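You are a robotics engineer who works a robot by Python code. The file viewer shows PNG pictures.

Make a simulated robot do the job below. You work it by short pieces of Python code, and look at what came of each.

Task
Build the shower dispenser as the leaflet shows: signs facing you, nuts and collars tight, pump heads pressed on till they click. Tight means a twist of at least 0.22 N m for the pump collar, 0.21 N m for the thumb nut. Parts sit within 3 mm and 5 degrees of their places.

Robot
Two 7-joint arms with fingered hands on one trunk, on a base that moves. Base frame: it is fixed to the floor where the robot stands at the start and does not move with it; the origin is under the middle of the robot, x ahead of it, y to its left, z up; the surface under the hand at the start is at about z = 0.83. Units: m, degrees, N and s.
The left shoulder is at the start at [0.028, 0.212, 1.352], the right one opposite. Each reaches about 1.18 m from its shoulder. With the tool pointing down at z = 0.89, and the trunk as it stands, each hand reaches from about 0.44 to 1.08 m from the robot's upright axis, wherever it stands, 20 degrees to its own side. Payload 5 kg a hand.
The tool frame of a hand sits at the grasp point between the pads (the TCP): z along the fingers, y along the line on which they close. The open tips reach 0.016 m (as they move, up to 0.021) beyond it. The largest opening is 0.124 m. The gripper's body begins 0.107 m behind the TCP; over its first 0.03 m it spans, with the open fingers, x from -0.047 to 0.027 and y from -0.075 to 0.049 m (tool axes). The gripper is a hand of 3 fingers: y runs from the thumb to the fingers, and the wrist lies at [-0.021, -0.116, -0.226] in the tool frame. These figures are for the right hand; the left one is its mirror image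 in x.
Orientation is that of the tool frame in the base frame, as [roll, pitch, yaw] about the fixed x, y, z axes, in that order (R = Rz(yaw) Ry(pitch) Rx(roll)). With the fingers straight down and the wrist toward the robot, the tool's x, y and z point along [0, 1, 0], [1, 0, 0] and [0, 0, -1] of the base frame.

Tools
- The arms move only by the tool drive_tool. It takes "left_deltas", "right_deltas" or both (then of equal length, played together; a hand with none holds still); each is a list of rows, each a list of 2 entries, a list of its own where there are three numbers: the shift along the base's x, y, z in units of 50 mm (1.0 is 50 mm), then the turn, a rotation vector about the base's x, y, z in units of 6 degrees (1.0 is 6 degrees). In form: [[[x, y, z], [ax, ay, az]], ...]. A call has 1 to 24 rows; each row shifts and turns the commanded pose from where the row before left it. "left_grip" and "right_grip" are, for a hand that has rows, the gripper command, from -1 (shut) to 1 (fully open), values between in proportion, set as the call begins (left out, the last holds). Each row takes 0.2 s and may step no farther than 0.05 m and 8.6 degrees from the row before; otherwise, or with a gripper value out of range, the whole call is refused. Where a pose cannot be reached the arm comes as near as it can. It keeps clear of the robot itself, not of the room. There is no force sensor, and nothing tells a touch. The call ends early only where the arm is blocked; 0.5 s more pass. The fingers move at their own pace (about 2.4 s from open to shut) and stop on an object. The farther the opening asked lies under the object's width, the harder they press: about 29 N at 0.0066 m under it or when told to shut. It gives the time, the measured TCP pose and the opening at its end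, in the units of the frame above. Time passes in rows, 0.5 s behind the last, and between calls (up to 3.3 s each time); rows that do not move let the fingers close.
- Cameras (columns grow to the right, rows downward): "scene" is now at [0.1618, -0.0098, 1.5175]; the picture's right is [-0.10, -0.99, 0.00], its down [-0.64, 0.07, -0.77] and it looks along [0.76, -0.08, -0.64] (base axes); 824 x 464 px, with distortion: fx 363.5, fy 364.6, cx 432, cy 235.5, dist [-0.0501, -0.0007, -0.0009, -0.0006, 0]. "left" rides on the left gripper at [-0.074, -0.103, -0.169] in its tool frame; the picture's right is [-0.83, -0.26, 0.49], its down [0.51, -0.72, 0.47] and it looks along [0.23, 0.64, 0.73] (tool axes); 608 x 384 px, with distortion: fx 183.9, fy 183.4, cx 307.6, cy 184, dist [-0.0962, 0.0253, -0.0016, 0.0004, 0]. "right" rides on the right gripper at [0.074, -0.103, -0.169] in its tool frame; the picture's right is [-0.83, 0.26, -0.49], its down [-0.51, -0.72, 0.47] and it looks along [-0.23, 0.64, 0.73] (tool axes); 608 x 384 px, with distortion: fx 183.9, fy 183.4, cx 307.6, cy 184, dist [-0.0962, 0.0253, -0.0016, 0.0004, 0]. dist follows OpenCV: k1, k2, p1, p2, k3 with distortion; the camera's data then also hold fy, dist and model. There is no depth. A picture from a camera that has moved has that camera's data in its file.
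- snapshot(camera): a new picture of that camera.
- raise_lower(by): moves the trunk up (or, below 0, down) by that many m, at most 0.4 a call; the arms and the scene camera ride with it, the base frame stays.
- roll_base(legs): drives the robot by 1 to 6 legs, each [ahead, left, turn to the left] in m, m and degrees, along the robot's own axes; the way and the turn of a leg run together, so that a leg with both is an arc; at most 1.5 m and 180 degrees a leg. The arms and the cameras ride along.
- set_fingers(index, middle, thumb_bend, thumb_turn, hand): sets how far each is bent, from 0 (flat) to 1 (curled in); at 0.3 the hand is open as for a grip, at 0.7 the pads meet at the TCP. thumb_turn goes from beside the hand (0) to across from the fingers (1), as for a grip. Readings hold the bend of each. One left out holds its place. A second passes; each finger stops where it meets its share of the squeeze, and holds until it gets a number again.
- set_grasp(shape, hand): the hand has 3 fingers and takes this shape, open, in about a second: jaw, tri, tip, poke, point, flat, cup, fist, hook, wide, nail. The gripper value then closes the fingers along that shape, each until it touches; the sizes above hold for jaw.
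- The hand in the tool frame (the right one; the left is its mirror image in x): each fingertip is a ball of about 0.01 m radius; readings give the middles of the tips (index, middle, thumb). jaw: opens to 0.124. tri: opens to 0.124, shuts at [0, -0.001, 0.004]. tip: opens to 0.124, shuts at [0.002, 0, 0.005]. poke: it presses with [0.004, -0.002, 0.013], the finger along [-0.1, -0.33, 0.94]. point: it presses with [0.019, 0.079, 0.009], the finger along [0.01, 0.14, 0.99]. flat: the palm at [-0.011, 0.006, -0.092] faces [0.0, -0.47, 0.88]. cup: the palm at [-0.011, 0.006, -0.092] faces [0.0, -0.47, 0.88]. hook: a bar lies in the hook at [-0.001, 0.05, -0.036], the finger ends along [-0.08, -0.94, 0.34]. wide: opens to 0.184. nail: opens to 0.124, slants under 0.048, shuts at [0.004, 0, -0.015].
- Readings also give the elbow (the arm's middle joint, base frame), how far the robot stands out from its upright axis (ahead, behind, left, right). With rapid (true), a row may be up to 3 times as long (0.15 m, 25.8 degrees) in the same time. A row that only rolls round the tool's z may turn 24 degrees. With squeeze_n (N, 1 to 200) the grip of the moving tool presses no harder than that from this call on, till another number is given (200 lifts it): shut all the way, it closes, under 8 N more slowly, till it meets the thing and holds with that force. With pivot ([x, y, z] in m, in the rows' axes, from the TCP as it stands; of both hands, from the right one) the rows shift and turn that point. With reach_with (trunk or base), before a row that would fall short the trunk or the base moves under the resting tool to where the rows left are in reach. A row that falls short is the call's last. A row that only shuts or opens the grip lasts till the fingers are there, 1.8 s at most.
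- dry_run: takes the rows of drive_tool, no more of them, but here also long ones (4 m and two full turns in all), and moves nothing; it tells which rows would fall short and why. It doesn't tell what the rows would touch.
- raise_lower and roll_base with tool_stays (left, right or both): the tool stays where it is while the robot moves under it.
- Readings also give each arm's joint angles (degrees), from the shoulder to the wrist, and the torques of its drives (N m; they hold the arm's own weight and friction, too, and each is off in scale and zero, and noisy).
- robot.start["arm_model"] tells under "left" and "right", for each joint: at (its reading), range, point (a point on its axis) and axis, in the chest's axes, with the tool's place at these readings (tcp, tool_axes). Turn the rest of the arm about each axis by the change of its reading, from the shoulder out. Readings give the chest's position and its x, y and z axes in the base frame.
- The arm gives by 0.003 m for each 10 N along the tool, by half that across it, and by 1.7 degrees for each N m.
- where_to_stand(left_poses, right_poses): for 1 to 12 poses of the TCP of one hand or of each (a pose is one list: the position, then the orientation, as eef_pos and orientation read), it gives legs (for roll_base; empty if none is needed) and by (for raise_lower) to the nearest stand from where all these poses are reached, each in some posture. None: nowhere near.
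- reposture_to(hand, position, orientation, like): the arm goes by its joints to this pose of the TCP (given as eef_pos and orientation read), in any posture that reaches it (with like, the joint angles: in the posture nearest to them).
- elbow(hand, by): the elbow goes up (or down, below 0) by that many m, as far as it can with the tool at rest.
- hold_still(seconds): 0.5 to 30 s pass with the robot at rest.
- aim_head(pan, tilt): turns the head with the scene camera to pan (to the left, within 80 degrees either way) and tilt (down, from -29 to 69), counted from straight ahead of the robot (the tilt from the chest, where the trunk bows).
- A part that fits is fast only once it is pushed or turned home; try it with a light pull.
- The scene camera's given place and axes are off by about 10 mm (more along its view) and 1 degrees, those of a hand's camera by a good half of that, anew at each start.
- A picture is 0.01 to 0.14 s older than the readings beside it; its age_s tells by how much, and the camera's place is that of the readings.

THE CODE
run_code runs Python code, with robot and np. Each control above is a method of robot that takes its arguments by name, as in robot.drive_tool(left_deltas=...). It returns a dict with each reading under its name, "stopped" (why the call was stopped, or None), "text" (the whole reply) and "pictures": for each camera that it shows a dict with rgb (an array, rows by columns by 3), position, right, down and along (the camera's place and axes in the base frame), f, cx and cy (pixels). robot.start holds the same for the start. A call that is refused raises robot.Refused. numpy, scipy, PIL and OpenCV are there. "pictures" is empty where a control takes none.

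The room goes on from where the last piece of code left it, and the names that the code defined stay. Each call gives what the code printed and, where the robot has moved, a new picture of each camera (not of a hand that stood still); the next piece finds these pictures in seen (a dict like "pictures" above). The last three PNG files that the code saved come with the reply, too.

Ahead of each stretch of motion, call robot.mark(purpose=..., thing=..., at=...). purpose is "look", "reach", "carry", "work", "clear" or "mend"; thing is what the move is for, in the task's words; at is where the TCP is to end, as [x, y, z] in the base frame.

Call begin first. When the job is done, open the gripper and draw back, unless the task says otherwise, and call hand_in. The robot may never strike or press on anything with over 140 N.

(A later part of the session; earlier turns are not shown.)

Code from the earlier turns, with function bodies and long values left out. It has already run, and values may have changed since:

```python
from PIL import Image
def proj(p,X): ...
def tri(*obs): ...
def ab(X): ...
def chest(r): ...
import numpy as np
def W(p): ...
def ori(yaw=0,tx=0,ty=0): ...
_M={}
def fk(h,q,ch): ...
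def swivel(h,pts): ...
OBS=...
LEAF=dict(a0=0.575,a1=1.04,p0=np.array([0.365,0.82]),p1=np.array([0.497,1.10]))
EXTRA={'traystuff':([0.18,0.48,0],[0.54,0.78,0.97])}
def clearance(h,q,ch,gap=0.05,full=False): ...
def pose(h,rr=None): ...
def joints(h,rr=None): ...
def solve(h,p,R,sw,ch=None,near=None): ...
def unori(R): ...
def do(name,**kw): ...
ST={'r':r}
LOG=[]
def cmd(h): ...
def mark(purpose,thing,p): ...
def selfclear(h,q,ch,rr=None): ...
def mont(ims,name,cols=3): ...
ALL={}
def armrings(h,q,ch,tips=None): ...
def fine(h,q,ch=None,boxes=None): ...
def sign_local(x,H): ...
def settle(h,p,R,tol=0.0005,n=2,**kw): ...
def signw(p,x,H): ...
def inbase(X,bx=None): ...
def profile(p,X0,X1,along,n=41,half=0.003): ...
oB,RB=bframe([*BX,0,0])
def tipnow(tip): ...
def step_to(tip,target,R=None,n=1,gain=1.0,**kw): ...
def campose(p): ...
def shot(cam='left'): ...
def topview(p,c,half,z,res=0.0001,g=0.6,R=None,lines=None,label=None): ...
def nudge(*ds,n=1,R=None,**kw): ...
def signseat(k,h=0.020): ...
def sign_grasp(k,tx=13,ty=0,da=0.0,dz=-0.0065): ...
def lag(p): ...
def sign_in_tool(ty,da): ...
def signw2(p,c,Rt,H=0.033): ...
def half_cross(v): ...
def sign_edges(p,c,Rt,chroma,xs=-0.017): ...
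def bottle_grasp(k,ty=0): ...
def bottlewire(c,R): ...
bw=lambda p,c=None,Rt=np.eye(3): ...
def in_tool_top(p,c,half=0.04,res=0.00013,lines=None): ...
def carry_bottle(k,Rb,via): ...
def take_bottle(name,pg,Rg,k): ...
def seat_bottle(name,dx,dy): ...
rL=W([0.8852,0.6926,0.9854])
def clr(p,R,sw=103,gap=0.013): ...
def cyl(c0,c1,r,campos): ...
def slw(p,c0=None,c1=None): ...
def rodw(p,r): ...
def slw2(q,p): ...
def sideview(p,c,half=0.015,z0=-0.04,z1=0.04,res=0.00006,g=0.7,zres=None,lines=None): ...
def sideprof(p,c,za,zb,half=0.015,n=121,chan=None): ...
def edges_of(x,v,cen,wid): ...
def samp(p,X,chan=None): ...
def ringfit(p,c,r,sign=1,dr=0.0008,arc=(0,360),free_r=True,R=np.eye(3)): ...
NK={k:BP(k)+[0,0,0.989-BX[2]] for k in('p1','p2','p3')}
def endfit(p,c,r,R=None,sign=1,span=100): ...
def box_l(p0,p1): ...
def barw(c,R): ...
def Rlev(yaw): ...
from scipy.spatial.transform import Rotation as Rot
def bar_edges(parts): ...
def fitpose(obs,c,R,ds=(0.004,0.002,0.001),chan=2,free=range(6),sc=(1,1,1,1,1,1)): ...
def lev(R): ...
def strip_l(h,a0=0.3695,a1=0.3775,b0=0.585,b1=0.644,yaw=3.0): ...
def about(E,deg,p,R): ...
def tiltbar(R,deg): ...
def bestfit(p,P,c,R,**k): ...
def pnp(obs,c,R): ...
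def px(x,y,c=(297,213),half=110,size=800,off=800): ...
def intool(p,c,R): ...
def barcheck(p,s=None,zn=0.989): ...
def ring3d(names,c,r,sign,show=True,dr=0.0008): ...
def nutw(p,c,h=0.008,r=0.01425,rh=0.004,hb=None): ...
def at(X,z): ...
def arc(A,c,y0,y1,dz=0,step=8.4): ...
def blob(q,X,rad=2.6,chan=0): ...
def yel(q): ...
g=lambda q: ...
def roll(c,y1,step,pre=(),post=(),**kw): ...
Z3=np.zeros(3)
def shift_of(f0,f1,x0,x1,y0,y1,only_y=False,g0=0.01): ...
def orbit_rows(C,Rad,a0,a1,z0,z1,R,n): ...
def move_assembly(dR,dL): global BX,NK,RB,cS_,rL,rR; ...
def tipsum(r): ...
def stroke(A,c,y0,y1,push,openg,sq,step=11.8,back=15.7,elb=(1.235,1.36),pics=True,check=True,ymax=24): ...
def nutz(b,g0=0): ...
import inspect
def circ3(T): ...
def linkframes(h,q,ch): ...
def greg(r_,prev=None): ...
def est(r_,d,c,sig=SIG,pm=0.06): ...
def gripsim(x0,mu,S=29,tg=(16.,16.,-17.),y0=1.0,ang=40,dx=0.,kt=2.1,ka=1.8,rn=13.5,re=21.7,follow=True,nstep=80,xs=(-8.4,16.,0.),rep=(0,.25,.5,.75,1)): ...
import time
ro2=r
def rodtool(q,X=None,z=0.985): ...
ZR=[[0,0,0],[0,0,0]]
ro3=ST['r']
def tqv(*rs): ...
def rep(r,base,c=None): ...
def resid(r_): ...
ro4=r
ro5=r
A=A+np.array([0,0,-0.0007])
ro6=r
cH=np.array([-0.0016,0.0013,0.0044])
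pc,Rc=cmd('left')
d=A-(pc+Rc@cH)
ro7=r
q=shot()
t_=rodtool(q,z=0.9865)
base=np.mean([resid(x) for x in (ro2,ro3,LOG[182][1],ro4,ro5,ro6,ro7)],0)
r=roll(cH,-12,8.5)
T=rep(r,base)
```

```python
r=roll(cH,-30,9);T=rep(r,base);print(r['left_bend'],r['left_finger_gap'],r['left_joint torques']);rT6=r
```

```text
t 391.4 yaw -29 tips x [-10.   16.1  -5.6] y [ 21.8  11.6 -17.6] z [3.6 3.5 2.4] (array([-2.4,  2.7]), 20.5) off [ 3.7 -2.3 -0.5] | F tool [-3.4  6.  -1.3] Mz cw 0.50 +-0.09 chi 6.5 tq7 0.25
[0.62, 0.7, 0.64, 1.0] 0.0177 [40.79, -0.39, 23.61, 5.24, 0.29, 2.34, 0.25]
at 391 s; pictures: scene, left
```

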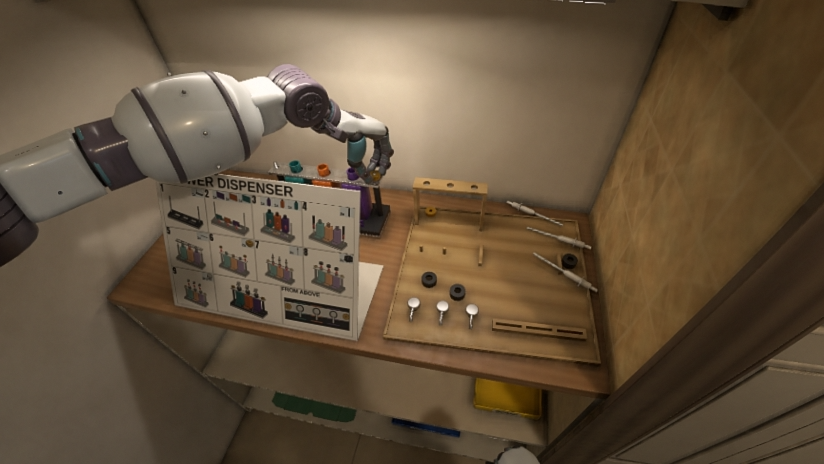

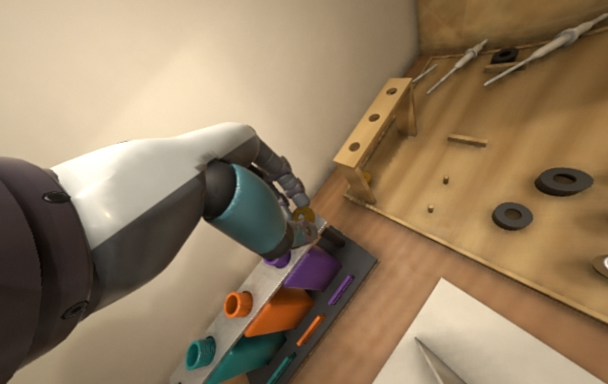

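```python
for i in (166,167,168,169): print(LOG[i][1]['left_bend'],LOG[i][1]['left_fingertips'])
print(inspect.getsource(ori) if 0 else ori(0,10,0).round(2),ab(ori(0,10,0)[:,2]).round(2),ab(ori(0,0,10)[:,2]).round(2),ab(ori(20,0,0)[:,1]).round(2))
print(OBS if not isinstance(OBS,dict) else OBS);print(EXTRA);print(LEAF)
obs=[]
for k in ['L91','L93','L120','L121','L122','L123','L125','L127','L128','S64']:
    q=ALL[k];c,r_,sc=ringfit(q,W([0.5139,0.7291,0.852]),0.004,sign=1,dr=0.0012);print(k,ab(c).round(4),round(r_*1000,1),round(sc,2))
    if sc>0.3: obs.append((q,*proj(q,c)))
X,res=tri(*obs);print(ab(X).round(4),res);nB=X
q=ALL['L128'];Image.fromarray(q['rgb'][100:300,330:600]).resize((1350,1000),Image.LANCZOS).save('a.png')
```

```text
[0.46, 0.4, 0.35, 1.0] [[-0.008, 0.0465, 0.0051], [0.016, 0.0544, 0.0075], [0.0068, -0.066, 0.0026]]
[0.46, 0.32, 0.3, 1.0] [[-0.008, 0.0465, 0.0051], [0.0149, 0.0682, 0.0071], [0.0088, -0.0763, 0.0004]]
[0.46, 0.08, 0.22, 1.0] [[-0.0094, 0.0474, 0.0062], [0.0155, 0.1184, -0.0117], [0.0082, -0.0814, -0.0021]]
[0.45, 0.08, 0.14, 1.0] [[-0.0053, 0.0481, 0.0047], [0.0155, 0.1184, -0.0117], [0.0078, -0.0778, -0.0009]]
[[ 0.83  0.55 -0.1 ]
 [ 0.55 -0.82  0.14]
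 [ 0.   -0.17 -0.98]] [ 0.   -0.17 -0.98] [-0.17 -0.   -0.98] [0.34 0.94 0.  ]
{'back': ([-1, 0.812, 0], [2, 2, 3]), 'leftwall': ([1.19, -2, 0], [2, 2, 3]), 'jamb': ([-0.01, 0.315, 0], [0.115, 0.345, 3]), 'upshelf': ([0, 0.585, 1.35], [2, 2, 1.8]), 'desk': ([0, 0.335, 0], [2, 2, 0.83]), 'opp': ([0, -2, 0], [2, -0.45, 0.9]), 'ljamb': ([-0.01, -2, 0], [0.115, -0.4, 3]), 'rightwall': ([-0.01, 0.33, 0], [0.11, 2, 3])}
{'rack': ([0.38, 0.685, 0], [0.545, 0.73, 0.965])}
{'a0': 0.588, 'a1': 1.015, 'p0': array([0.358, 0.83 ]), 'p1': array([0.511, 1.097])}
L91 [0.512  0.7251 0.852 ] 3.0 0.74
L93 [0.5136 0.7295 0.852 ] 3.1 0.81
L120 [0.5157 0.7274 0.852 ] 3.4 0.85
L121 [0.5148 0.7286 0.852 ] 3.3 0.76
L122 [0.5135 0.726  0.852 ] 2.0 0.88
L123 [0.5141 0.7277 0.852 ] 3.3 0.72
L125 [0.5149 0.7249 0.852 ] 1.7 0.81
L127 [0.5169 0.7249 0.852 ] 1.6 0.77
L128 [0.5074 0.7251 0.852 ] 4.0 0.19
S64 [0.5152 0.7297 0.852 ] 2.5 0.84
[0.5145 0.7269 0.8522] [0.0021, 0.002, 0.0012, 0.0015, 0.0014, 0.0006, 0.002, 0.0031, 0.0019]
at 391 s; pictures: a.png
```

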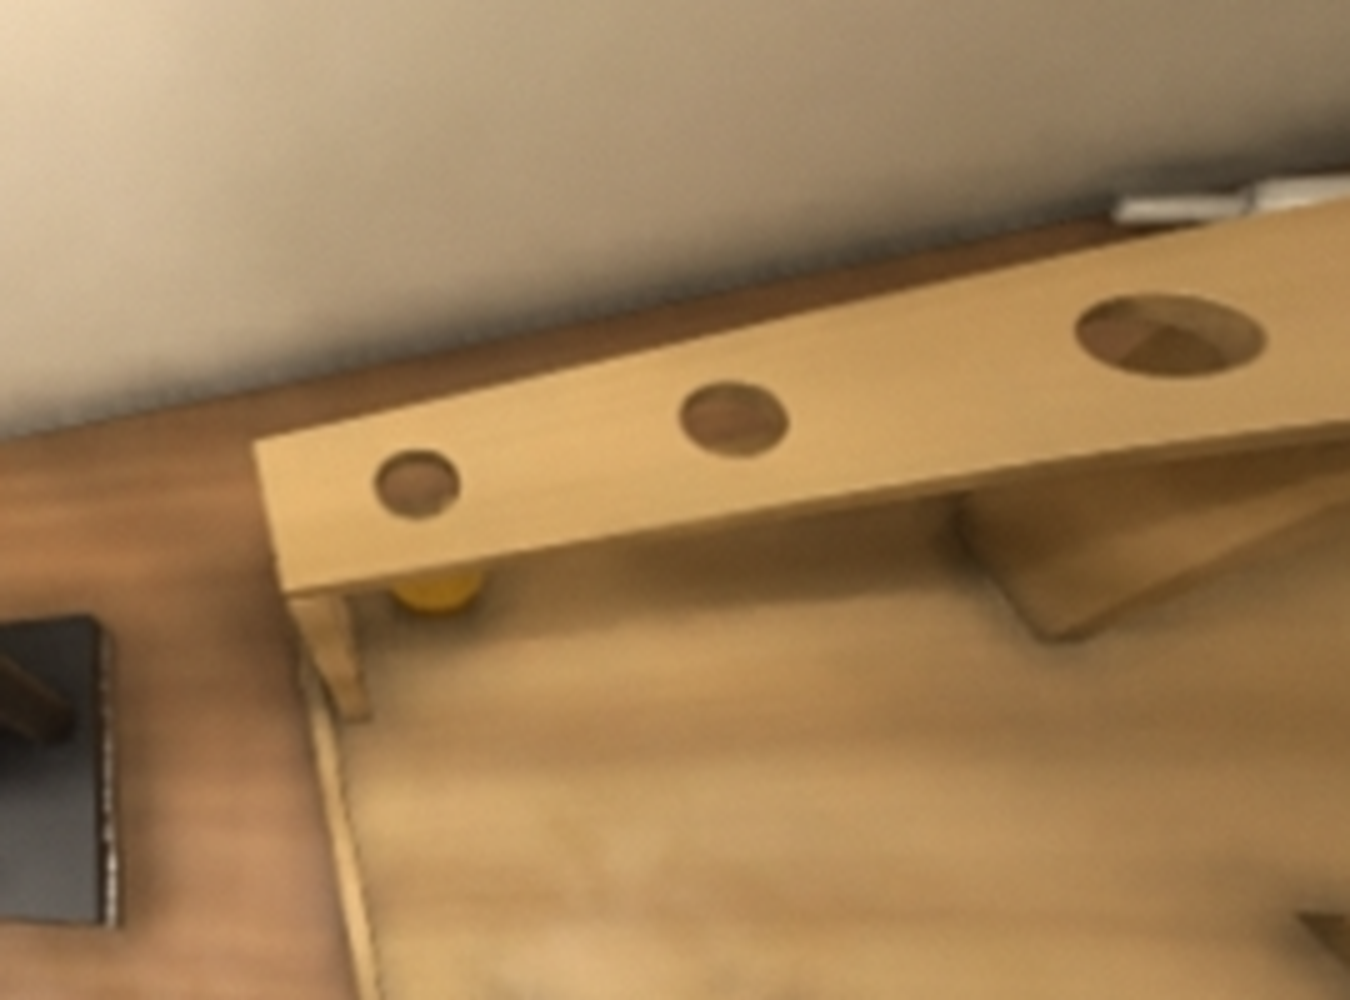

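```python
I3=np.stack([W([1,0,0]),W([0,1,0]),W([0,0,1])],1);I3[:,1]*=-1
print(np.round(RB,2),np.round(I3,2))
ims=[topview(ALL[k],W([0.50,0.70,0.836]),(0.07,0.07),0.836,res=0.00025,R=I3) for k in ['L93','L91','L123','L121','L124','S64']]
mont(ims,'a.png',3)
```

```text
[[ 0.84 -0.54  0.  ]
 [ 0.54  0.84  0.  ]
 [ 0.    0.    1.  ]] [[ 0.83 -0.55  0.  ]
 [ 0.55  0.83  0.  ]
 [ 0.   -0.    1.  ]]
at 391 s; pictures: a.png
```

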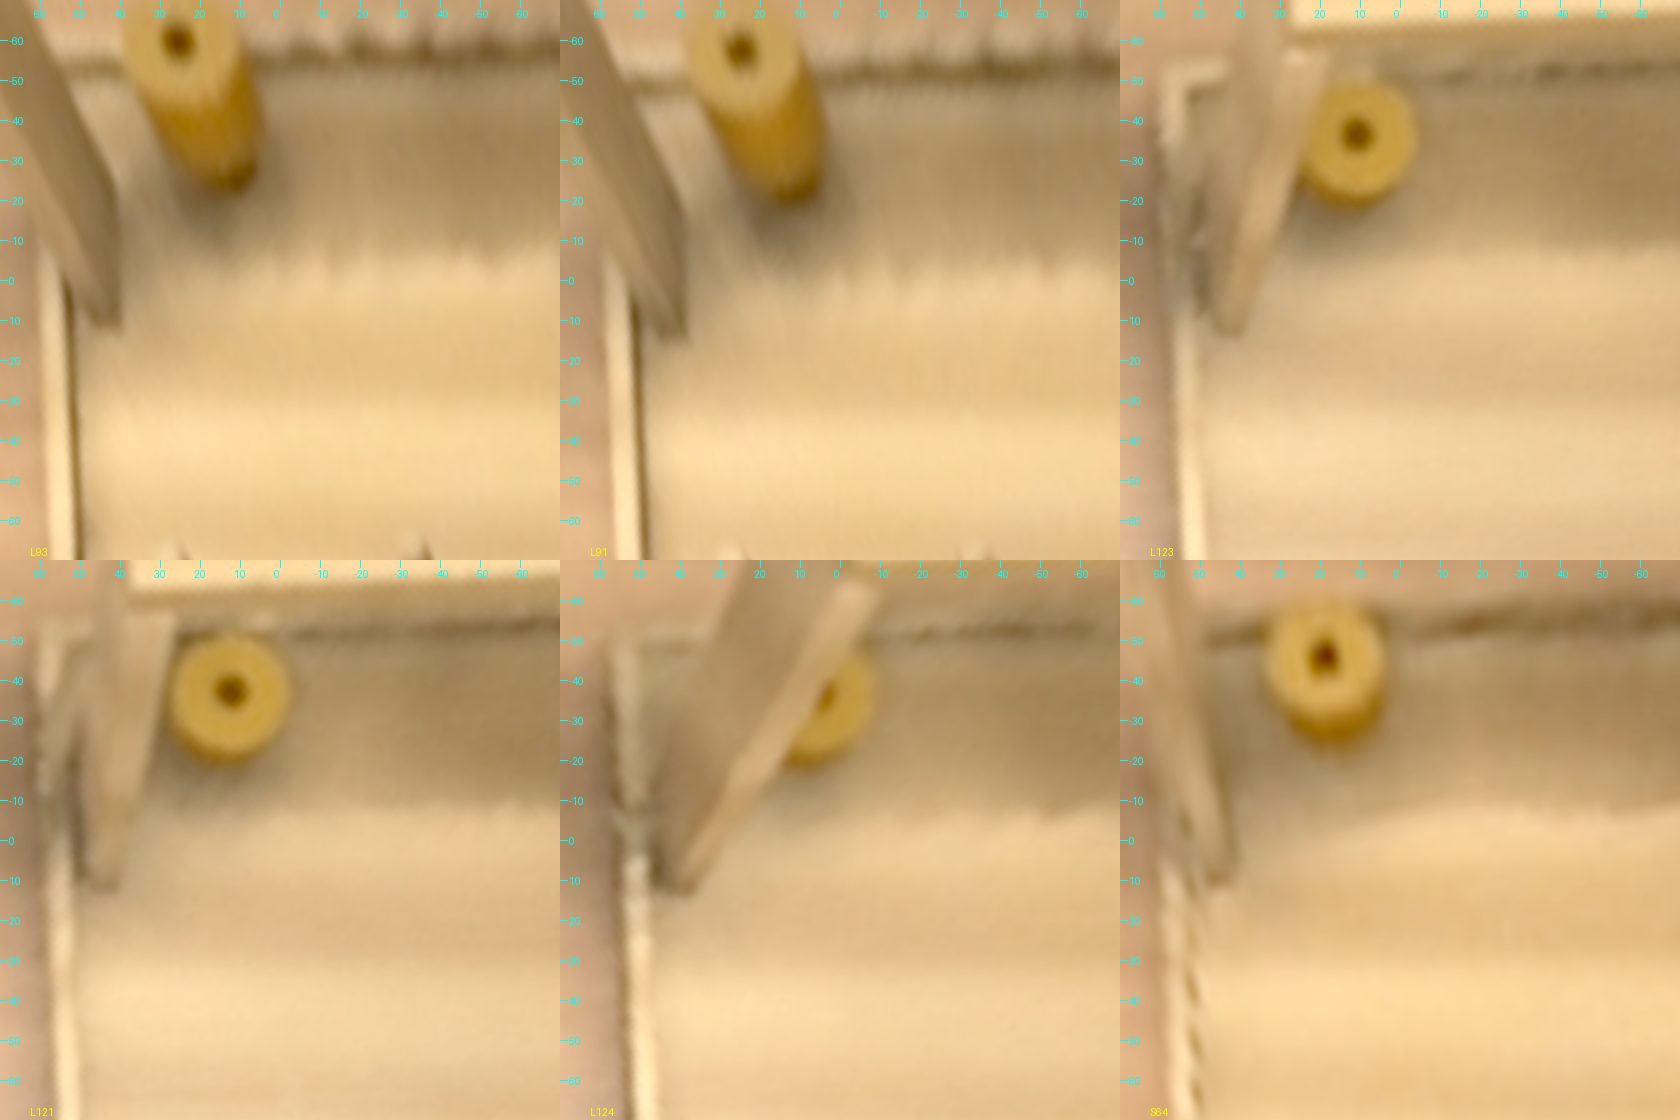

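```python
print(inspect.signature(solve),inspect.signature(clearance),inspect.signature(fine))
ch=chest(ST['r'])
def chk(p,R,sws=(80,90,100,110,120),gap=0.04):
    o=[]
    for sw in sws:
        q,m=solve('left',p,R,sw)
        if q is None: o.append((sw,None));continue
        o.append((sw,round(float(m)),clearance('left',q,ch,gap)))
    return o
tipF=np.array([0.0038,0.131,-0.024])
def rake(n,yaw,tx,back=0.014,up=0.0087):
    R=ori(yaw,tx,0);X=W([n[0]+back*np.sin(np.radians(yaw)),n[1]+back*np.cos(np.radians(yaw)),0.8555+up]);return X-R@tipF,R
for yaw,tx in ((10,0),(10,8),(20,0),(20,5)):
    for n in ((0.5145,0.727),(0.49,0.625)):
        p,R=rake(n,yaw,tx);print(yaw,tx,n,ab(p).round(3),chk(p,R,(90,105,120)))
for yaw in (-20,0,20,45):
    print('pick',yaw,chk(W([0.487,0.625,0.855]),ori(yaw,0,0),(90,105,120)))
```

```text
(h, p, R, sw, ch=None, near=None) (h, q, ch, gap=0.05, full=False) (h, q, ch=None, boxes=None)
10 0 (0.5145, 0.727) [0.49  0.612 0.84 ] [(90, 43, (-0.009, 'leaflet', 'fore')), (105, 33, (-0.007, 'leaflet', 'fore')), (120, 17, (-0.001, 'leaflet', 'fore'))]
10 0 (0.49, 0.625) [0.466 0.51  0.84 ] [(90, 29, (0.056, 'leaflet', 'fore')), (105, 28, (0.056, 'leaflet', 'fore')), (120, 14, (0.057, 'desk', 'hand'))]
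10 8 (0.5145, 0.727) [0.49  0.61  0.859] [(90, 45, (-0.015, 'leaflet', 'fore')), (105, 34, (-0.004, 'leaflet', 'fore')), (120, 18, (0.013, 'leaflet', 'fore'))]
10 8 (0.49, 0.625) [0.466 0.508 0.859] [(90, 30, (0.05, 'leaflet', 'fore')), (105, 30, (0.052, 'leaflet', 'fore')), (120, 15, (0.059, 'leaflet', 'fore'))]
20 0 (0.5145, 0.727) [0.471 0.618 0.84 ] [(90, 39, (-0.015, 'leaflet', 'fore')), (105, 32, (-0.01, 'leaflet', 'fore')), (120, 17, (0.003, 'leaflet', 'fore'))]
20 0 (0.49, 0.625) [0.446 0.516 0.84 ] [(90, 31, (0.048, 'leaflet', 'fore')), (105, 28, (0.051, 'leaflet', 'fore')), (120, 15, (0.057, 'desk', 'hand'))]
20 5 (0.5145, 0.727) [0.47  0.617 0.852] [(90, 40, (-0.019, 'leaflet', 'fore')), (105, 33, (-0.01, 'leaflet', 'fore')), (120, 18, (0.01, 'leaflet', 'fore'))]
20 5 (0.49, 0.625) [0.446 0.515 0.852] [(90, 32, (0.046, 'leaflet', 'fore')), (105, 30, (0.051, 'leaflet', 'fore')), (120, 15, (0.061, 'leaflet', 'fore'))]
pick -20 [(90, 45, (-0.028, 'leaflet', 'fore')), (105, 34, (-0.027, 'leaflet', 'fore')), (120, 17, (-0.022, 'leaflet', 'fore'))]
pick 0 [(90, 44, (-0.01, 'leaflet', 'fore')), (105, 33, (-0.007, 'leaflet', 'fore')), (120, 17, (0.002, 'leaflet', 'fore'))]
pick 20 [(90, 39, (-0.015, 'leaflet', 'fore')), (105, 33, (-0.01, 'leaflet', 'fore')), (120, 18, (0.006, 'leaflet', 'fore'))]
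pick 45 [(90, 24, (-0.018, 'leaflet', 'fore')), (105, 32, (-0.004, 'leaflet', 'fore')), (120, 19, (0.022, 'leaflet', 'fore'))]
at 391 s; pictures: none, as the robot has not moved
```

```python
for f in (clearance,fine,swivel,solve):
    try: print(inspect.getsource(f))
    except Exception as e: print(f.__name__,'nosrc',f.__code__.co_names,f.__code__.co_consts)
q=joints('left');pts=fk('left',q,ch)[0];print([ab(x).round(3) for x in pts],swivel('left',pts),q)
```

```text
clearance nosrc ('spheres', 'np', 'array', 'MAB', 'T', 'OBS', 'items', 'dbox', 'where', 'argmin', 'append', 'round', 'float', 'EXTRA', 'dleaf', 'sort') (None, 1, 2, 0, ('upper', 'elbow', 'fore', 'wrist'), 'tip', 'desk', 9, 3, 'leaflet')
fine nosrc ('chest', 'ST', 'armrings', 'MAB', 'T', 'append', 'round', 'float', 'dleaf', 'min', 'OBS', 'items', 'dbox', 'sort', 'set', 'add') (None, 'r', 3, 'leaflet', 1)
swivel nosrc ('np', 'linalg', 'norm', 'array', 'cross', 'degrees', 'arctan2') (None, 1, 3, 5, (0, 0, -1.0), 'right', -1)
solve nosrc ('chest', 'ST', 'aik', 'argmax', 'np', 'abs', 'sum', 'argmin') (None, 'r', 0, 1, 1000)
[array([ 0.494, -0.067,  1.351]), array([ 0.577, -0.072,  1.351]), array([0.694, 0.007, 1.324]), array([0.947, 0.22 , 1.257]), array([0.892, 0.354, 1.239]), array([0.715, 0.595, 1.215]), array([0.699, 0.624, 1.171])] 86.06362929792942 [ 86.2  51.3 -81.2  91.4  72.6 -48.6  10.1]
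at 391 s; pictures: none, as the robot has not moved
```

```python
print(fine('left',joints('left'),ch))
res=[]
for yaw in (0,10,20,30,40):
  for tx in (-10,-5,0,5,10):
    for ty in (0,-8):
      R=ori(yaw,tx,ty);n=(0.5145,0.727);X=W([n[0]+0.014*np.sin(np.radians(yaw)),n[1]+0.014*np.cos(np.radians(yaw)),0.864]);p=X-R@tipF
      hb=np.array([ab(p+R@np.array([x,0.049,z])) for x in (-0.027,0.047) for z in np.linspace(-0.14,-0.09,11)]);m_=hb[:,2]>0.948;rk=0.687-hb[m_,1].max() if m_.any() else 0.05
      for sw in (30,60,100,115,125):
        q,m=solve('left',p,R,sw)
        if q is None or m<5: continue
        f=fine('left',q,ch);res.append((f[0][0] if isinstance(f,list) else f[0],round(rk,3),yaw,tx,ty,sw,round(float(m)),f[:2]))
for x in sorted([x for x in res if x[1]>0.004],reverse=True)[:45]: print(*x)
```

```text
[(0.059, 'back', 'hand'), (0.06, 'leaflet', 'fore'), (0.087, 'upshelf', 'fore')]
0.045 0.005 40 -10 0 30 21 [(0.045, 'leaflet', 'fore'), (0.056, 'desk', 'hand')]
0.042 0.005 40 -10 0 125 13 [(0.042, 'leaflet', 'fore'), (0.056, 'desk', 'hand')]
0.039 0.01 30 -10 -8 30 22 [(0.039, 'leaflet', 'fore'), (0.051, 'desk', 'hand')]
0.034 0.01 30 -10 -8 125 13 [(0.034, 'leaflet', 'fore'), (0.051, 'desk', 'hand')]
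0.032 0.018 30 -10 0 30 28 [(0.032, 'leaflet', 'fore'), (0.056, 'desk', 'hand')]
0.028 0.006 0 10 -8 125 13 [(0.028, 'leaflet', 'fore'), (0.093, 'upshelf', 'fore')]
0.027 0.01 30 -5 0 30 25 [(0.027, 'leaflet', 'fore'), (0.073, 'desk', 'hand')]
0.026 0.024 20 -10 -8 30 29 [(0.026, 'leaflet', 'fore'), (0.051, 'desk', 'hand')]
0.024 0.008 20 0 -8 125 14 [(0.024, 'leaflet', 'fore'), (0.085, 'desk', 'hand')]
0.024 0.005 40 -10 0 115 22 [(0.024, 'leaflet', 'fore'), (0.056, 'desk', 'hand')]
0.023 0.01 30 -5 0 125 13 [(0.023, 'leaflet', 'fore'), (0.073, 'desk', 'hand')]
0.021 0.029 20 -10 0 30 35 [(0.021, 'leaflet', 'fore'), (0.056, 'desk', 'hand')]
0.021 0.018 30 -10 0 125 12 [(0.021, 'leaflet', 'fore'), (0.056, 'desk', 'hand')]
0.021 0.016 20 -5 -8 30 25 [(0.021, 'leaflet', 'fore'), (0.068, 'desk', 'hand')]
0.02 0.009 10 5 -8 125 13 [(0.02, 'leaflet', 'fore'), (0.092, 'desk', 'hand')]
0.019 0.016 20 -5 -8 125 13 [(0.019, 'leaflet', 'fore'), (0.068, 'desk', 'hand')]
0.018 0.017 0 5 -8 125 13 [(0.018, 'leaflet', 'fore'), (0.092, 'desk', 'hand')]
0.018 0.011 10 5 0 125 13 [(0.018, 'leaflet', 'fore'), (0.097, 'desk', 'hand')]
0.016 0.035 10 -10 -8 30 37 [(0.016, 'leaflet', 'fore'), (0.051, 'desk', 'hand')]
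0.016 0.021 20 -5 0 30 31 [(0.016, 'leaflet', 'fore'), (0.073, 'desk', 'hand')]
0.016 0.01 30 -10 -8 115 22 [(0.016, 'leaflet', 'fore'), (0.051, 'desk', 'hand')]
0.015 0.024 20 -10 -8 125 12 [(0.015, 'leaflet', 'fore'), (0.051, 'desk', 'hand')]
0.015 0.008 20 0 -8 30 22 [(0.015, 'leaflet', 'fore'), (0.085, 'desk', 'hand')]
0.015 0.007 0 10 0 125 13 [(0.015, 'leaflet', 'drum'), (0.097, 'upshelf', 'fore')]
0.015 0.006 0 10 -8 115 23 [(0.015, 'leaflet', 'fore'), (0.098, 'desk', 'hand')]
0.014 0.007 0 10 0 115 23 [(0.014, 'leaflet', 'neck'), (0.103, 'desk', 'hand')]
0.013 0.027 10 -5 -8 30 32 [(0.013, 'leaflet', 'fore'), (0.068, 'desk', 'hand')]
0.013 0.013 20 0 0 125 13 [(0.013, 'leaflet', 'fore'), (0.09, 'desk', 'hand')]
0.012 0.005 40 -10 0 100 27 [(0.012, 'leaflet', 'fore'), (0.056, 'desk', 'hand')]
0.012 0.005 40 -10 0 60 18 [(0.012, 'leaflet', 'fore'), (0.056, 'desk', 'hand')]
0.011 0.013 20 0 0 30 27 [(0.011, 'leaflet', 'fore'), (0.09, 'desk', 'hand')]
0.011 0.01 30 -5 0 115 22 [(0.011, 'leaflet', 'fore'), (0.073, 'desk', 'hand')]
0.01 0.038 10 -10 0 30 41 [(0.01, 'leaflet', 'fore'), (0.056, 'desk', 'hand')]
0.01 0.008 20 0 -8 115 23 [(0.01, 'leaflet', 'fore'), (0.085, 'desk', 'hand')]
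0.009 0.044 0 -10 -8 30 42 [(0.009, 'leaflet', 'fore'), (0.051, 'desk', 'hand')]
0.009 0.021 20 -5 0 125 12 [(0.009, 'leaflet', 'fore'), (0.073, 'desk', 'hand')]
0.009 0.019 10 0 -8 125 13 [(0.009, 'leaflet', 'fore'), (0.085, 'desk', 'hand')]
0.009 0.018 30 -10 0 115 21 [(0.009, 'leaflet', 'fore'), (0.056, 'desk', 'hand')]
0.008 0.019 10 0 -8 30 27 [(0.008, 'leaflet', 'fore'), (0.085, 'desk', 'hand')]
0.007 0.03 10 -5 0 30 37 [(0.007, 'leaflet', 'fore'), (0.073, 'desk', 'hand')]
0.007 0.028 0 0 -8 125 12 [(0.007, 'leaflet', 'fore'), (0.085, 'desk', 'hand')]
0.007 0.017 0 5 -8 115 22 [(0.007, 'leaflet', 'fore'), (0.092, 'desk', 'hand')]
0.007 0.011 10 5 0 115 23 [(0.007, 'leaflet', 'fore'), (0.097, 'desk', 'hand')]
0.007 0.009 10 5 -8 115 23 [(0.007, 'leaflet', 'fore'), (0.092, 'desk', 'hand')]
0.006 0.036 0 -5 -8 30 39 [(0.006, 'leaflet', 'fore'), (0.068, 'desk', 'hand')]
at 391 s; pictures: none, as the robot has not moved
```

```python
def side(az,up,tilt=0):
    "tool z level, pointing to azimuth az (0 = into the shelf, + left); tool x up (1) or down (-1)"
    z=W([np.sin(np.radians(az)),np.cos(np.radians(az)),0]);x=np.array([0,0,float(up)]);R=np.stack([x,np.cross(z,x),z],1)
    return R@Rot.from_rotvec([0,np.radians(tilt*up),0]).as_matrix()
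print(ab(side(0,1,10)[:,2]).round(2),ab(side(0,-1,10)[:,2]).round(2))
t0=time.time()
for h in ('left','right'):
  for nk in ('p1','p3'):
    for up in (1,-1):
      out=[]
      for az in range(-120,121,20):
        best=None
        for sw in (20,40,60,80,100,120):
            w_=[]
            for z in (1.025,1.15):
                q,m=solve(h,at(NK[nk],z),side(az,up),sw)
                if q is None or m<3: break
                f=fine(h,q,ch);w_.append((f[0][0],round(float(m)),f[0][1][:4]))
            else:
                c_=(min(w_)[0],min(x[1] for x in w_),sw,min(w_)[2])
                if best is None or c_>best: best=c_
        if best and best[0]>-0.02: out.append((az,best))
      print(h,nk,up,out)
print(time.time()-t0)
```

```text
[-0.    0.98  0.17] [-0.    0.98  0.17]
left p1 1 [(-60, (0.004, 15, 120, 'leaf')), (-40, (0.001, 47, 100, 'leaf')), (-20, (0.001, 9, 120, 'leaf')), (0, (0.0, 37, 100, 'leaf')), (20, (0.001, 29, 100, 'leaf')), (40, (0.0, 27, 100, 'leaf')), (60, (0.002, 27, 100, 'leaf')), (80, (0.002, 8, 100, 'leaf')), (100, (0.002, 25, 20, 'leaf')), (120, (0.012, 10, 20, 'leaf'))]
left p1 -1 [(-120, (0.002, 13, 120, 'leaf')), (-100, (0.001, 21, 120, 'leaf')), (-80, (0.0, 45, 20, 'leaf')), (-60, (0.0, 43, 100, 'leaf')), (-40, (0.001, 33, 40, 'leaf')), (-20, (0.001, 24, 40, 'leaf')), (0, (0.0, 33, 20, 'leaf')), (20, (0.001, 31, 20, 'leaf')), (40, (0.0, 13, 20, 'leaf'))]
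left p3 1 [(-40, (0.002, 9, 20, 'leaf')), (-20, (0.001, 57, 80, 'leaf')), (0, (0.001, 49, 100, 'leaf')), (20, (0.0, 38, 100, 'leaf')), (40, (0.0, 33, 100, 'leaf')), (60, (0.001, 34, 60, 'leaf')), (80, (0.001, 16, 120, 'leaf')), (100, (0.001, 34, 20, 'leaf')), (120, (0.002, 20, 20, 'leaf'))]
left p3 -1 [(-100, (0.002, 18, 120, 'leaf')), (-80, (0.001, 20, 120, 'leaf')), (-60, (0.0, 56, 100, 'leaf')), (-40, (0.0, 43, 40, 'leaf')), (-20, (0.001, 18, 40, 'leaf')), (0, (0.001, 12, 100, 'leaf')), (20, (0.001, 8, 100, 'leaf')), (40, (0.001, 11, 40, 'leaf')), (60, (0.0, 6, 20, 'leaf'))]
right p1 1 [(20, (0.0, 12, 60, 'leaf')), (40, (0.001, 17, 60, 'leaf')), (60, (0.001, 19, 20, 'leaf')), (80, (0.051, 23, 100, 'leaf')), (100, (0.059, 30, 40, 'back')), (120, (0.032, 27, 100, 'back'))]
right p1 -1 [(-40, (0.0, 10, 80, 'leaf')), (-20, (0.001, 21, 80, 'leaf')), (0, (0.0, 31, 80, 'leaf')), (20, (0.03, 38, 80, 'leaf')), (40, (0.07, 32, 40, 'leaf')), (60, (0.088, 28, 40, 'leaf')), (80, (0.005, 19, 60, 'back'))]
right p3 1 [(40, (0.0, 4, 60, 'leaf')), (60, (0.0, 14, 60, 'leaf')), (80, (0.001, 16, 40, 'leaf')), (100, (0.055, 20, 80, 'leaf'))]
right p3 -1 [(0, (0.0, 13, 80, 'leaf')), (20, (0.002, 13, 120, 'leaf')), (40, (0.042, 21, 60, 'leaf')), (60, (0.068, 16, 80, 'leaf'))]
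8.689533710479736
at 391 s; pictures: none, as the robot has not moved
```

```python
PUc=W([0.2,0.68,0.85])
c_=[]
for k,v in ALL.items():
    if k[0]=='L':
        u=proj(v,PUc);d=PUc-v['position']
        if 40<u[0]<570 and 30<u[1]<350 and d@v['along']>0.5*np.linalg.norm(d): c_.append((round(float(np.linalg.norm(d)),2),k,u.round(0).tolist(),ab(v['position']).round(2).tolist()))
for x in sorted(c_)[:24]: print(x)
mont([topview(ALL[k],W([0.22,0.67,0.85]),(0.13,0.14),0.848,res=0.0004,R=I3,g=0.8) for k in ['L82','L86','L93','L76','S64','L123']],'a.png',3)
```

```text
(0.17, 'L67', [413.0, 111.0], [0.23, 0.57, 0.97])
(0.17, 'L68', [410.0, 109.0], [0.23, 0.57, 0.97])
(0.18, 'L66', [414.0, 119.0], [0.23, 0.57, 0.99])
(0.18, 'L69', [413.0, 117.0], [0.23, 0.57, 0.98])
(0.19, 'L71', [402.0, 148.0], [0.25, 0.57, 1.0])
(0.19, 'L72', [401.0, 145.0], [0.25, 0.57, 0.99])
(0.19, 'L73', [402.0, 152.0], [0.25, 0.57, 1.0])
(0.19, 'L74', [402.0, 152.0], [0.25, 0.57, 1.0])
(0.2, 'L70', [400.0, 149.0], [0.25, 0.57, 1.0])
(0.21, 'L75', [404.0, 159.0], [0.25, 0.57, 1.02])
(0.26, 'L76', [352.0, 122.0], [0.28, 0.5, 1.01])
(0.27, 'L65', [415.0, 187.0], [0.26, 0.57, 1.09])
(0.28, 'L77', [336.0, 115.0], [0.3, 0.47, 1.01])
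(0.28, 'L83', [313.0, 132.0], [0.26, 0.46, 1.02])
(0.29, 'L79', [340.0, 112.0], [0.31, 0.47, 1.02])
(0.3, 'L78', [348.0, 125.0], [0.31, 0.47, 1.04])
(0.3, 'L82', [308.0, 123.0], [0.27, 0.44, 1.02])
(0.3, 'L84', [310.0, 125.0], [0.32, 0.46, 1.01])
(0.3, 'L85', [311.0, 123.0], [0.32, 0.46, 1.01])
(0.31, 'L80', [347.0, 125.0], [0.31, 0.47, 1.05])
(0.31, 'L81', [347.0, 125.0], [0.31, 0.47, 1.05])
(0.31, 'L86', [316.0, 130.0], [0.32, 0.46, 1.03])
(0.31, 'L87', [316.0, 130.0], [0.32, 0.46, 1.03])
(0.32, 'L59', [487.0, 108.0], [0.37, 0.51, 1.07])
at 391 s; pictures: a.png
```

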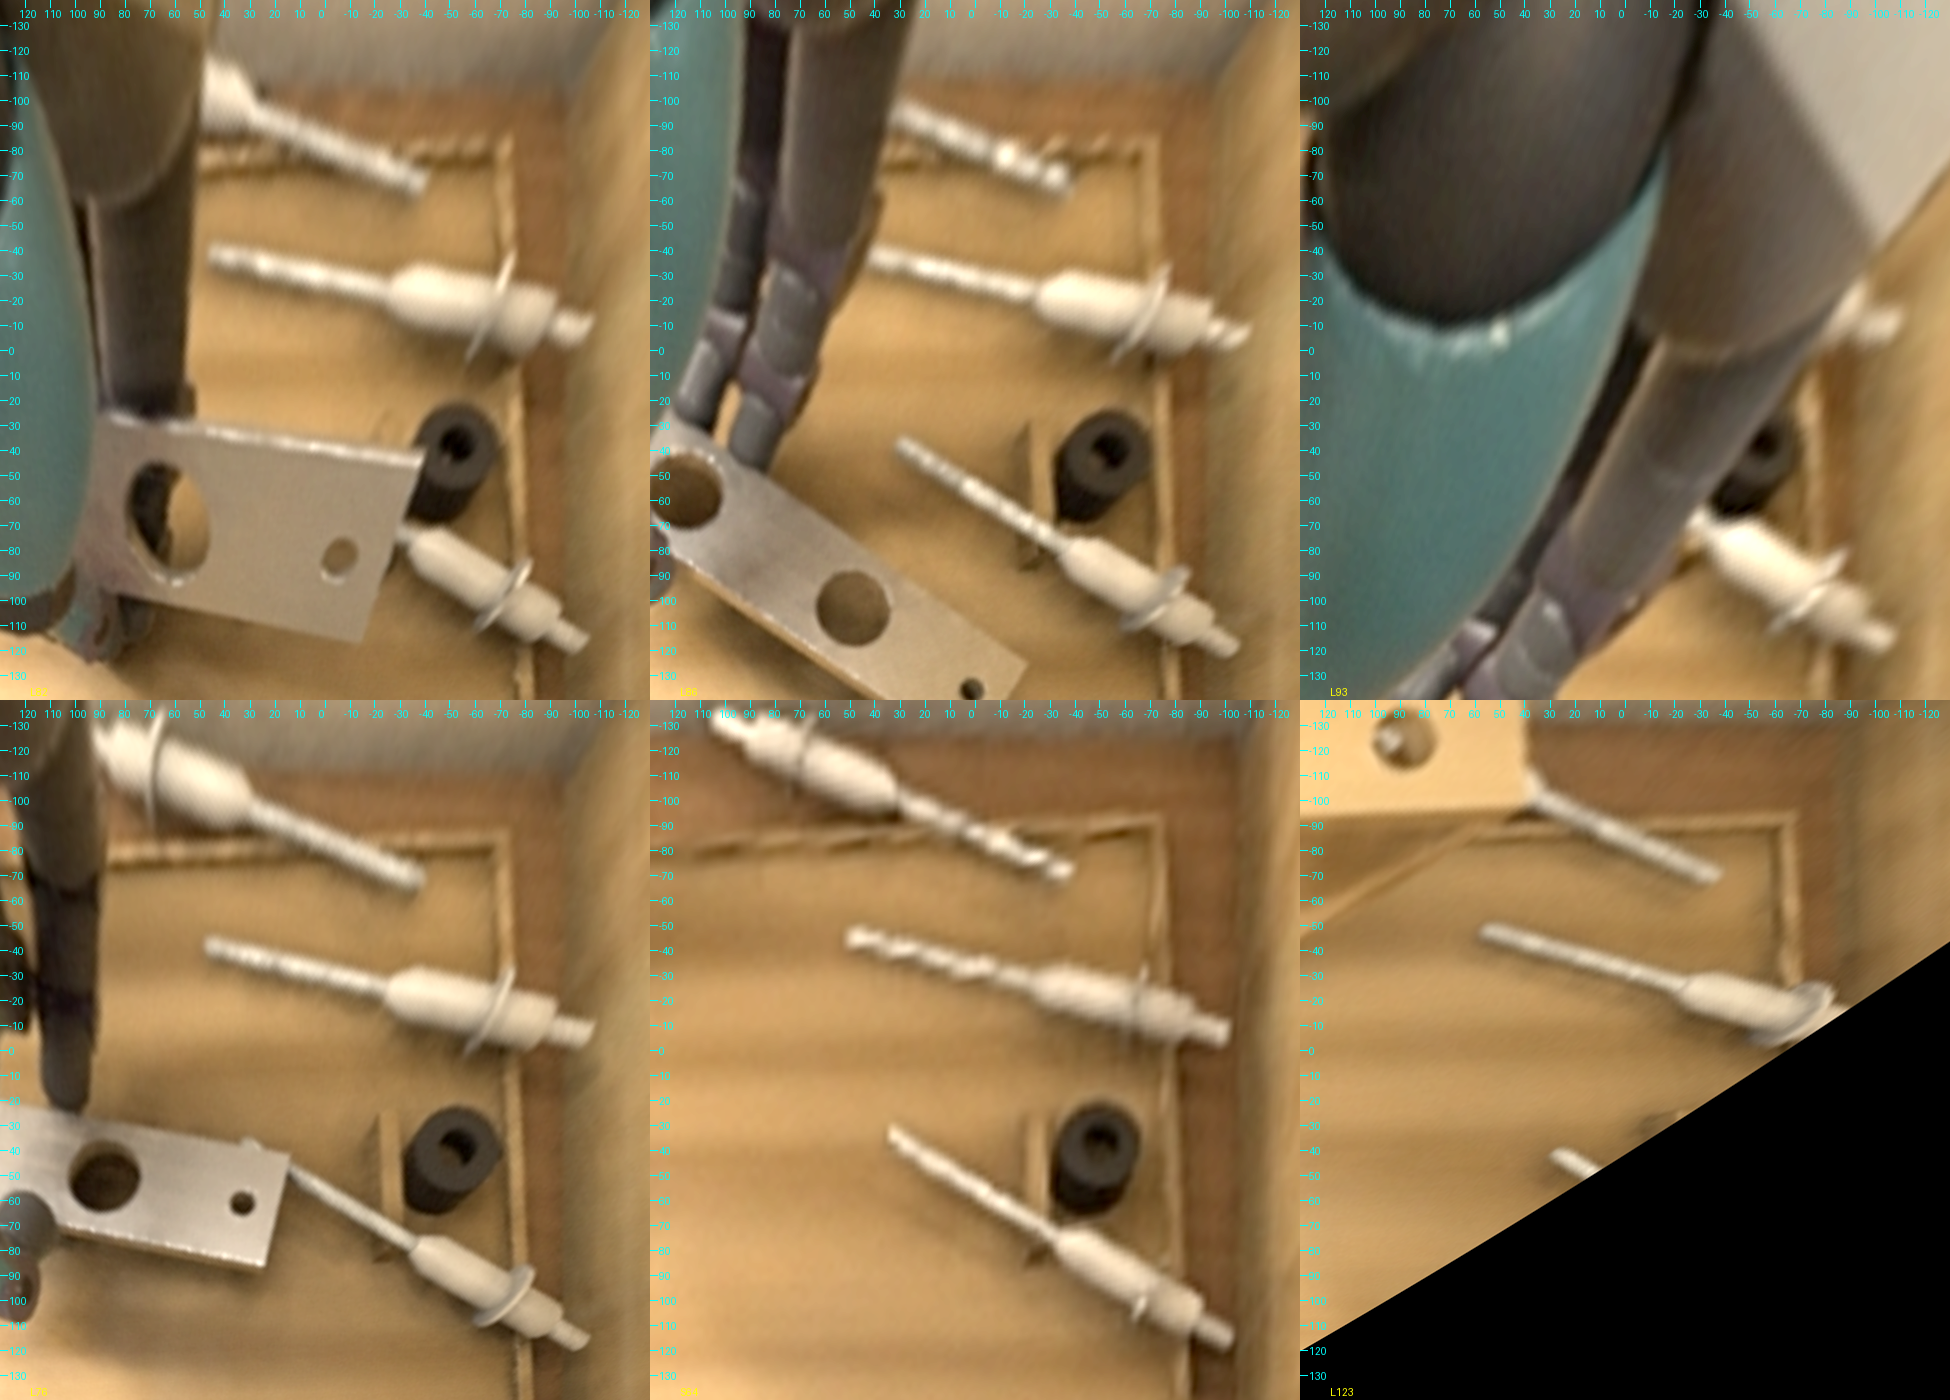

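```python
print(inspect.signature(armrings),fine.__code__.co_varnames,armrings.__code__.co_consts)
print('right now',ab(pose('right')[0]).round(3),np.round(unori(pose('right')[1])),joints('right'),swivel('right',fk('right',joints('right'),ch)[0]),_M['right']['rng'].tolist())
def scan(h,p,R,sws,n=2):
    o=[]
    for sw in sws:
        q,m=solve(h,p,R,sw)
        if q is None: continue
        f=fine(h,q,ch);o.append('sw%d m%d %s self %.2f'%(sw,m,' '.join('%.3f:%s/%s'%(x[0],x[1][:5],x[2][:4]) for x in f[:n]),selfclear(h,q,ch)))
    return o
tipFR=np.array([-0.0038,0.131,-0.024])
for yaw,tx in ((12,5),(20,0)):
    R=ori(yaw,tx,0);X=W([0.5145+0.014*np.sin(np.radians(yaw)),0.727+0.014*np.cos(np.radians(yaw)),0.864])
    print('rake',yaw,tx,*scan('right',X-R@tipFR,R,(-20,0,20,40,60,80)),sep='\n   ')
for nm,p,yaw,tx,ty in (('front',(0.181,0.583,0.855),-31,0,0),('front',(0.181,0.583,0.855),-31,-10,6),('mid',(0.181,0.694,0.855),-12,0,0),('mid',(0.181,0.694,0.855),-12,-10,6),('back',(0.215,0.755,0.855),-22,-15,0)):
    print(nm,yaw,tx,ty,*scan('right',W(p),ori(yaw,tx,ty),(-40,-25,-10,0,10,20,170)),sep='\n   ')
```

```text
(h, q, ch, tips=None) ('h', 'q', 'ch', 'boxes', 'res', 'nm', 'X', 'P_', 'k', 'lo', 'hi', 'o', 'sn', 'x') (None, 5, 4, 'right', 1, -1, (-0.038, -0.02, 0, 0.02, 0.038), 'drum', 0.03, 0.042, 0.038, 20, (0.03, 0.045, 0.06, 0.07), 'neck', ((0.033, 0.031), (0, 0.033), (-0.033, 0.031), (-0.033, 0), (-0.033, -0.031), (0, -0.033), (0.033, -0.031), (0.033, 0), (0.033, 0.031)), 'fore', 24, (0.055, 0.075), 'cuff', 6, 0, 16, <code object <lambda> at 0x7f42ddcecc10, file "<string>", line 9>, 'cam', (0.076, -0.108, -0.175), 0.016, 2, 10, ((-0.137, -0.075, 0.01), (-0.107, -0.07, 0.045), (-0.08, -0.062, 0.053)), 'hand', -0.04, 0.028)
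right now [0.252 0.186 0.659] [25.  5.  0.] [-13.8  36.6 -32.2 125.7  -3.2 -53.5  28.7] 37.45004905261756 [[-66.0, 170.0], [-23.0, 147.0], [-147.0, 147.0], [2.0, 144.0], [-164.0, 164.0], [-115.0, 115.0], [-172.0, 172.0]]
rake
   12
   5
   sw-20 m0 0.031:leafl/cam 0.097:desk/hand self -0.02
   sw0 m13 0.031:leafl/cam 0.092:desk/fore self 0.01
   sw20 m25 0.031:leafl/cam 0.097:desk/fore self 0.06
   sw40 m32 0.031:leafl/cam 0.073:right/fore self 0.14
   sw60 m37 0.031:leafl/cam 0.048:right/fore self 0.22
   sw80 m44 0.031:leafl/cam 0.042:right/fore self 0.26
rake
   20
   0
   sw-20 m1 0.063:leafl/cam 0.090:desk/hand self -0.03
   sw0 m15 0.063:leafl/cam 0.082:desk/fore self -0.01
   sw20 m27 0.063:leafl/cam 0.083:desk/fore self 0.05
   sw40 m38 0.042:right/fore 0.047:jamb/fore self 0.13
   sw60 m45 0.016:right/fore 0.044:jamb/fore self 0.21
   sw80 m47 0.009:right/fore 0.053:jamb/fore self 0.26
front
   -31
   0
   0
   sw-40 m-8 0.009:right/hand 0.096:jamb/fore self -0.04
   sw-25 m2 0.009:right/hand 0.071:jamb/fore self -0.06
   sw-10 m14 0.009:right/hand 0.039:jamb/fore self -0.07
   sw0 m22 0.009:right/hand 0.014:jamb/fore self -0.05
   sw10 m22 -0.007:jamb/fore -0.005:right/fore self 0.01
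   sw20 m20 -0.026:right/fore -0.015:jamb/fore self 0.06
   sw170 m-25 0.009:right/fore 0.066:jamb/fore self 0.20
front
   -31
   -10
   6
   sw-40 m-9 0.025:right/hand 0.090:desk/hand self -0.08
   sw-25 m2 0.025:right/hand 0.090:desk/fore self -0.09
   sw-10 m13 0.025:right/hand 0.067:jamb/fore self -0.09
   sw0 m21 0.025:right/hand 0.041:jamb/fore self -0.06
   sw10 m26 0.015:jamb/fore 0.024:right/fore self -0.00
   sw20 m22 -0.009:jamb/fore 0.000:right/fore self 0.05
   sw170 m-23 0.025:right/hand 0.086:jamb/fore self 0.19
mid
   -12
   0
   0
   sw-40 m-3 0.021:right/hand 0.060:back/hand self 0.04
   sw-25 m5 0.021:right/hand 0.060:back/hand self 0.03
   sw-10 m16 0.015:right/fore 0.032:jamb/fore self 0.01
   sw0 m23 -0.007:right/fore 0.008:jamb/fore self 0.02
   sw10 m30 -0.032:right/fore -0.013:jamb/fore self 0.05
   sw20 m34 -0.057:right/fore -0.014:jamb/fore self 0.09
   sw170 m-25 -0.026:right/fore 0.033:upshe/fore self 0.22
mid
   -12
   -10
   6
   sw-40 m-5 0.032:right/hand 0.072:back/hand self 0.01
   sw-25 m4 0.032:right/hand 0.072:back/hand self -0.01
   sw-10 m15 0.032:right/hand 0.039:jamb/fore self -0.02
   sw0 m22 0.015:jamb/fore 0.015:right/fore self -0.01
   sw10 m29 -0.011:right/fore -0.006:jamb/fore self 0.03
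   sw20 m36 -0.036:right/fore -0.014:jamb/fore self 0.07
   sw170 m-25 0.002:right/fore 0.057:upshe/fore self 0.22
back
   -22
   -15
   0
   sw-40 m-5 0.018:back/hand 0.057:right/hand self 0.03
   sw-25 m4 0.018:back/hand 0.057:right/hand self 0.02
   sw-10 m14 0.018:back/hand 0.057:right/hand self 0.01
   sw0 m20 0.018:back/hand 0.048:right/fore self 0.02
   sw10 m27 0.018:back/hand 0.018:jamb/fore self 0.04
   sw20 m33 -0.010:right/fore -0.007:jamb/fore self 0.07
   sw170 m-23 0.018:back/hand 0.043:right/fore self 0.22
at 391 s; pictures: none, as the robot has not moved
```

```python
print(type(ch),[np.shape(x) for x in ch]);print(ab(ch[0]),[ab(x).round(3) for x in ch[1].T])
def stand(da,db,dh=0,dz=0):
    Q=Rot.from_rotvec([0,0,np.radians(dh)]).as_matrix();O=np.array([*ST['r']['robot x, y, heading'][:2],0])
    return (Q@(ch[0]-O)+O+W([da,db,dz]),Q@ch[1])
def best(h,p,R,c,sws=(0,15,30,45,60,75,90,105,120),skip=('hand','cam')):
    o=[]
    for sw in sws:
        q,m=solve(h,p,R,sw,c)
        if q is None or m<8 or selfclear(h,q,c)<0.03: continue
        f=[x for x in fine(h,q,c) if not(x[2] in skip and x[1]!='leaflet')];cl=clearance(h,q,c,0.04)
        v=min(f[0][0] if f else 0.1,cl[0]+0.01 if cl[2] in('upper','elbow') else 1)
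        if v>0.012:o.append('%d:%.0f'%(sw,v*1000))
    return ' '.join(o)
TASK=[('front',W((0.181,0.583,0.855)),ori(-31,0,5)),('mid',W((0.181,0.694,0.855)),ori(-12,0,0)),('back',W((0.215,0.755,0.855)),ori(-22,-15,0)),('col3',W((0.1705,0.628,0.855)),ori(-15,0,0)),
 ('col1',W((0.4785,0.522,0.855)),ori(20,0,0)),('head1',W((0.497,0.451,0.86)),ori(20,0,0)),
 ('rake',W((0.483,0.612,0.852)),ori(14,5,0)),('pickB',W((0.487,0.625,0.855)),ori(30,0,0)),
 ('ins1',at(NK['p1'],1.0),side(45,-1)),('ins1h',at(NK['p1'],1.1),side(45,-1)),('ins3',at(NK['p3'],1.0),side(45,-1)),('ins3h',at(NK['p3'],1.1),side(45,-1)),('ins1u',at(NK['p1'],1.02),side(85,1)),
 ('n1+50',at(NK['p1'],1.0),ori(50,0,0)),('n1-50',at(NK['p1'],1.0),ori(-50,0,0)),('n3+50',at(NK['p3'],1.0),ori(50,0,0)),('n3-50',at(NK['p3'],1.0),ori(-50,0,0)),('rL+50',at(rL,0.99),ori(50,0,0)),('rL-40',at(rL,0.99),ori(-40,0,0))]
for st in ((0.12,0,0),(0.2,0,0),(0.28,0,0)):
    c=stand(*st);print('STAND',st)
    for nm,p,R in TASK: print('  ',nm,'R',best('right',p,R,c), '| L '+best('left',p,R,c,(75,90,105,120)) if nm[0] in 'nrch' else '')
```

```text
<class 'tuple'> [(3,), (3, 3)]
[ 0.3648 -0.0785  1.3554] [array([ 0.058,  0.97 , -0.237]), array([ 0.998, -0.06 , -0.   ]), array([0.015, 0.237, 0.972])]
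STAND (0.12, 0, 0)
   front R  
   mid R  
   back R  
   col3 R  | L 75:77 90:86 105:114 120:122
   col1 R 45:39 | L 75:35 90:36 105:41 120:51
   head1 R 45:61 60:23 75:20 | L 75:50 90:50 105:51 120:51
   rake R 30:43 45:43 60:43 | L 
   pickB R 30:75 45:53 60:27 75:14 
   ins1 R 0:67 15:71 30:88 
   ins1h R 0:73 15:73 30:45 
   ins3 R 15:14 30:29 45:42 60:52 75:55 90:53 105:48 120:41 
   ins3h R 30:19 45:34 60:48 75:41 90:41 105:58 120:53 
   ins1u R 30:59 45:24 
   n1+50 R 15:26 30:48 45:72 60:52 75:33 90:29 | L 75:44 90:54 105:29
   n1-50 R 90:38 105:16 | L 75:46 90:53 105:30
   n3+50 R 45:13 60:40 75:54 90:31 | L 75:48 90:64 105:42 120:22
   n3-50 R  | L 75:51 90:55 105:40 120:21
   rL+50 R 45:13 60:33 75:56 90:39 105:21 | L 75:42 90:67 105:53 120:32
   rL-40 R  | L 75:46 90:39 105:43 120:38
STAND (0.2, 0, 0)
   front R  
   mid R  
   back R  
   col3 R  | L 
   col1 R 60:29 | L 75:27 90:29 105:35 120:48
   head1 R 60:57 75:21 90:21 | L 75:50 90:50 105:51 120:51
   rake R 45:43 60:43 75:43 | L 
   pickB R 45:70 60:44 75:27 90:23 
   ins1 R 0:62 15:67 30:88 45:51 
   ins1h R 0:73 15:73 30:73 45:26 
   ins3 R 30:21 45:35 60:46 75:51 90:50 105:45 120:39 
   ins3h R 45:27 60:41 75:50 90:50 105:60 120:53 
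   ins1u R 45:68 60:14 
   n1+50 R 30:36 45:62 60:64 75:44 90:34 | L 75:44 90:49 105:22
   n1-50 R 90:37 | L 75:44 90:49 105:24
   n3+50 R 60:32 75:57 90:30 | L 75:44 90:54 105:34 120:14
   n3-50 R 75:58 90:40 105:22 | L 120:13
   rL+50 R 60:25 75:52 90:39 105:14 | L 75:39 90:28 105:37 120:24
   rL-40 R  | L 
STAND (0.28, 0, 0)
   front R  
   mid R 0:80 
   back R  
   col3 R  | L 
   col1 R 75:35 90:20 105:26 | L 75:22 90:26 105:34 120:47
   head1 R 75:61 90:33 105:34 | L 75:50 90:51 105:51 120:51
   rake R 60:43 75:43 90:43 | L 
   pickB R 60:63 75:47 90:39 
   ins1 R 0:60 15:66 30:88 45:88 60:50 120:30 
   ins1h R 0:70 15:73 30:73 45:73 60:24 
   ins3 R 45:25 60:37 75:44 90:44 105:39 120:33 
   ins3h R 45:18 60:33 75:47 90:49 105:57 120:57 
   ins1u R 45:68 60:65 75:17 120:28 
   n1+50 R 30:28 45:53 60:78 75:59 90:37 | L 75:45 90:44 105:18
   n1-50 R 90:38 | L 75:26 90:18 105:17
   n3+50 R 60:24 75:55 90:32 | L 75:32 90:23 105:27
   n3-50 R 90:37 105:14 | L 
   rL+50 R 60:18 75:48 90:39 | L 120:15
   rL-40 R 60:23 75:46 90:48 105:27 | L
at 391 s; pictures: none, as the robot has not moved
```

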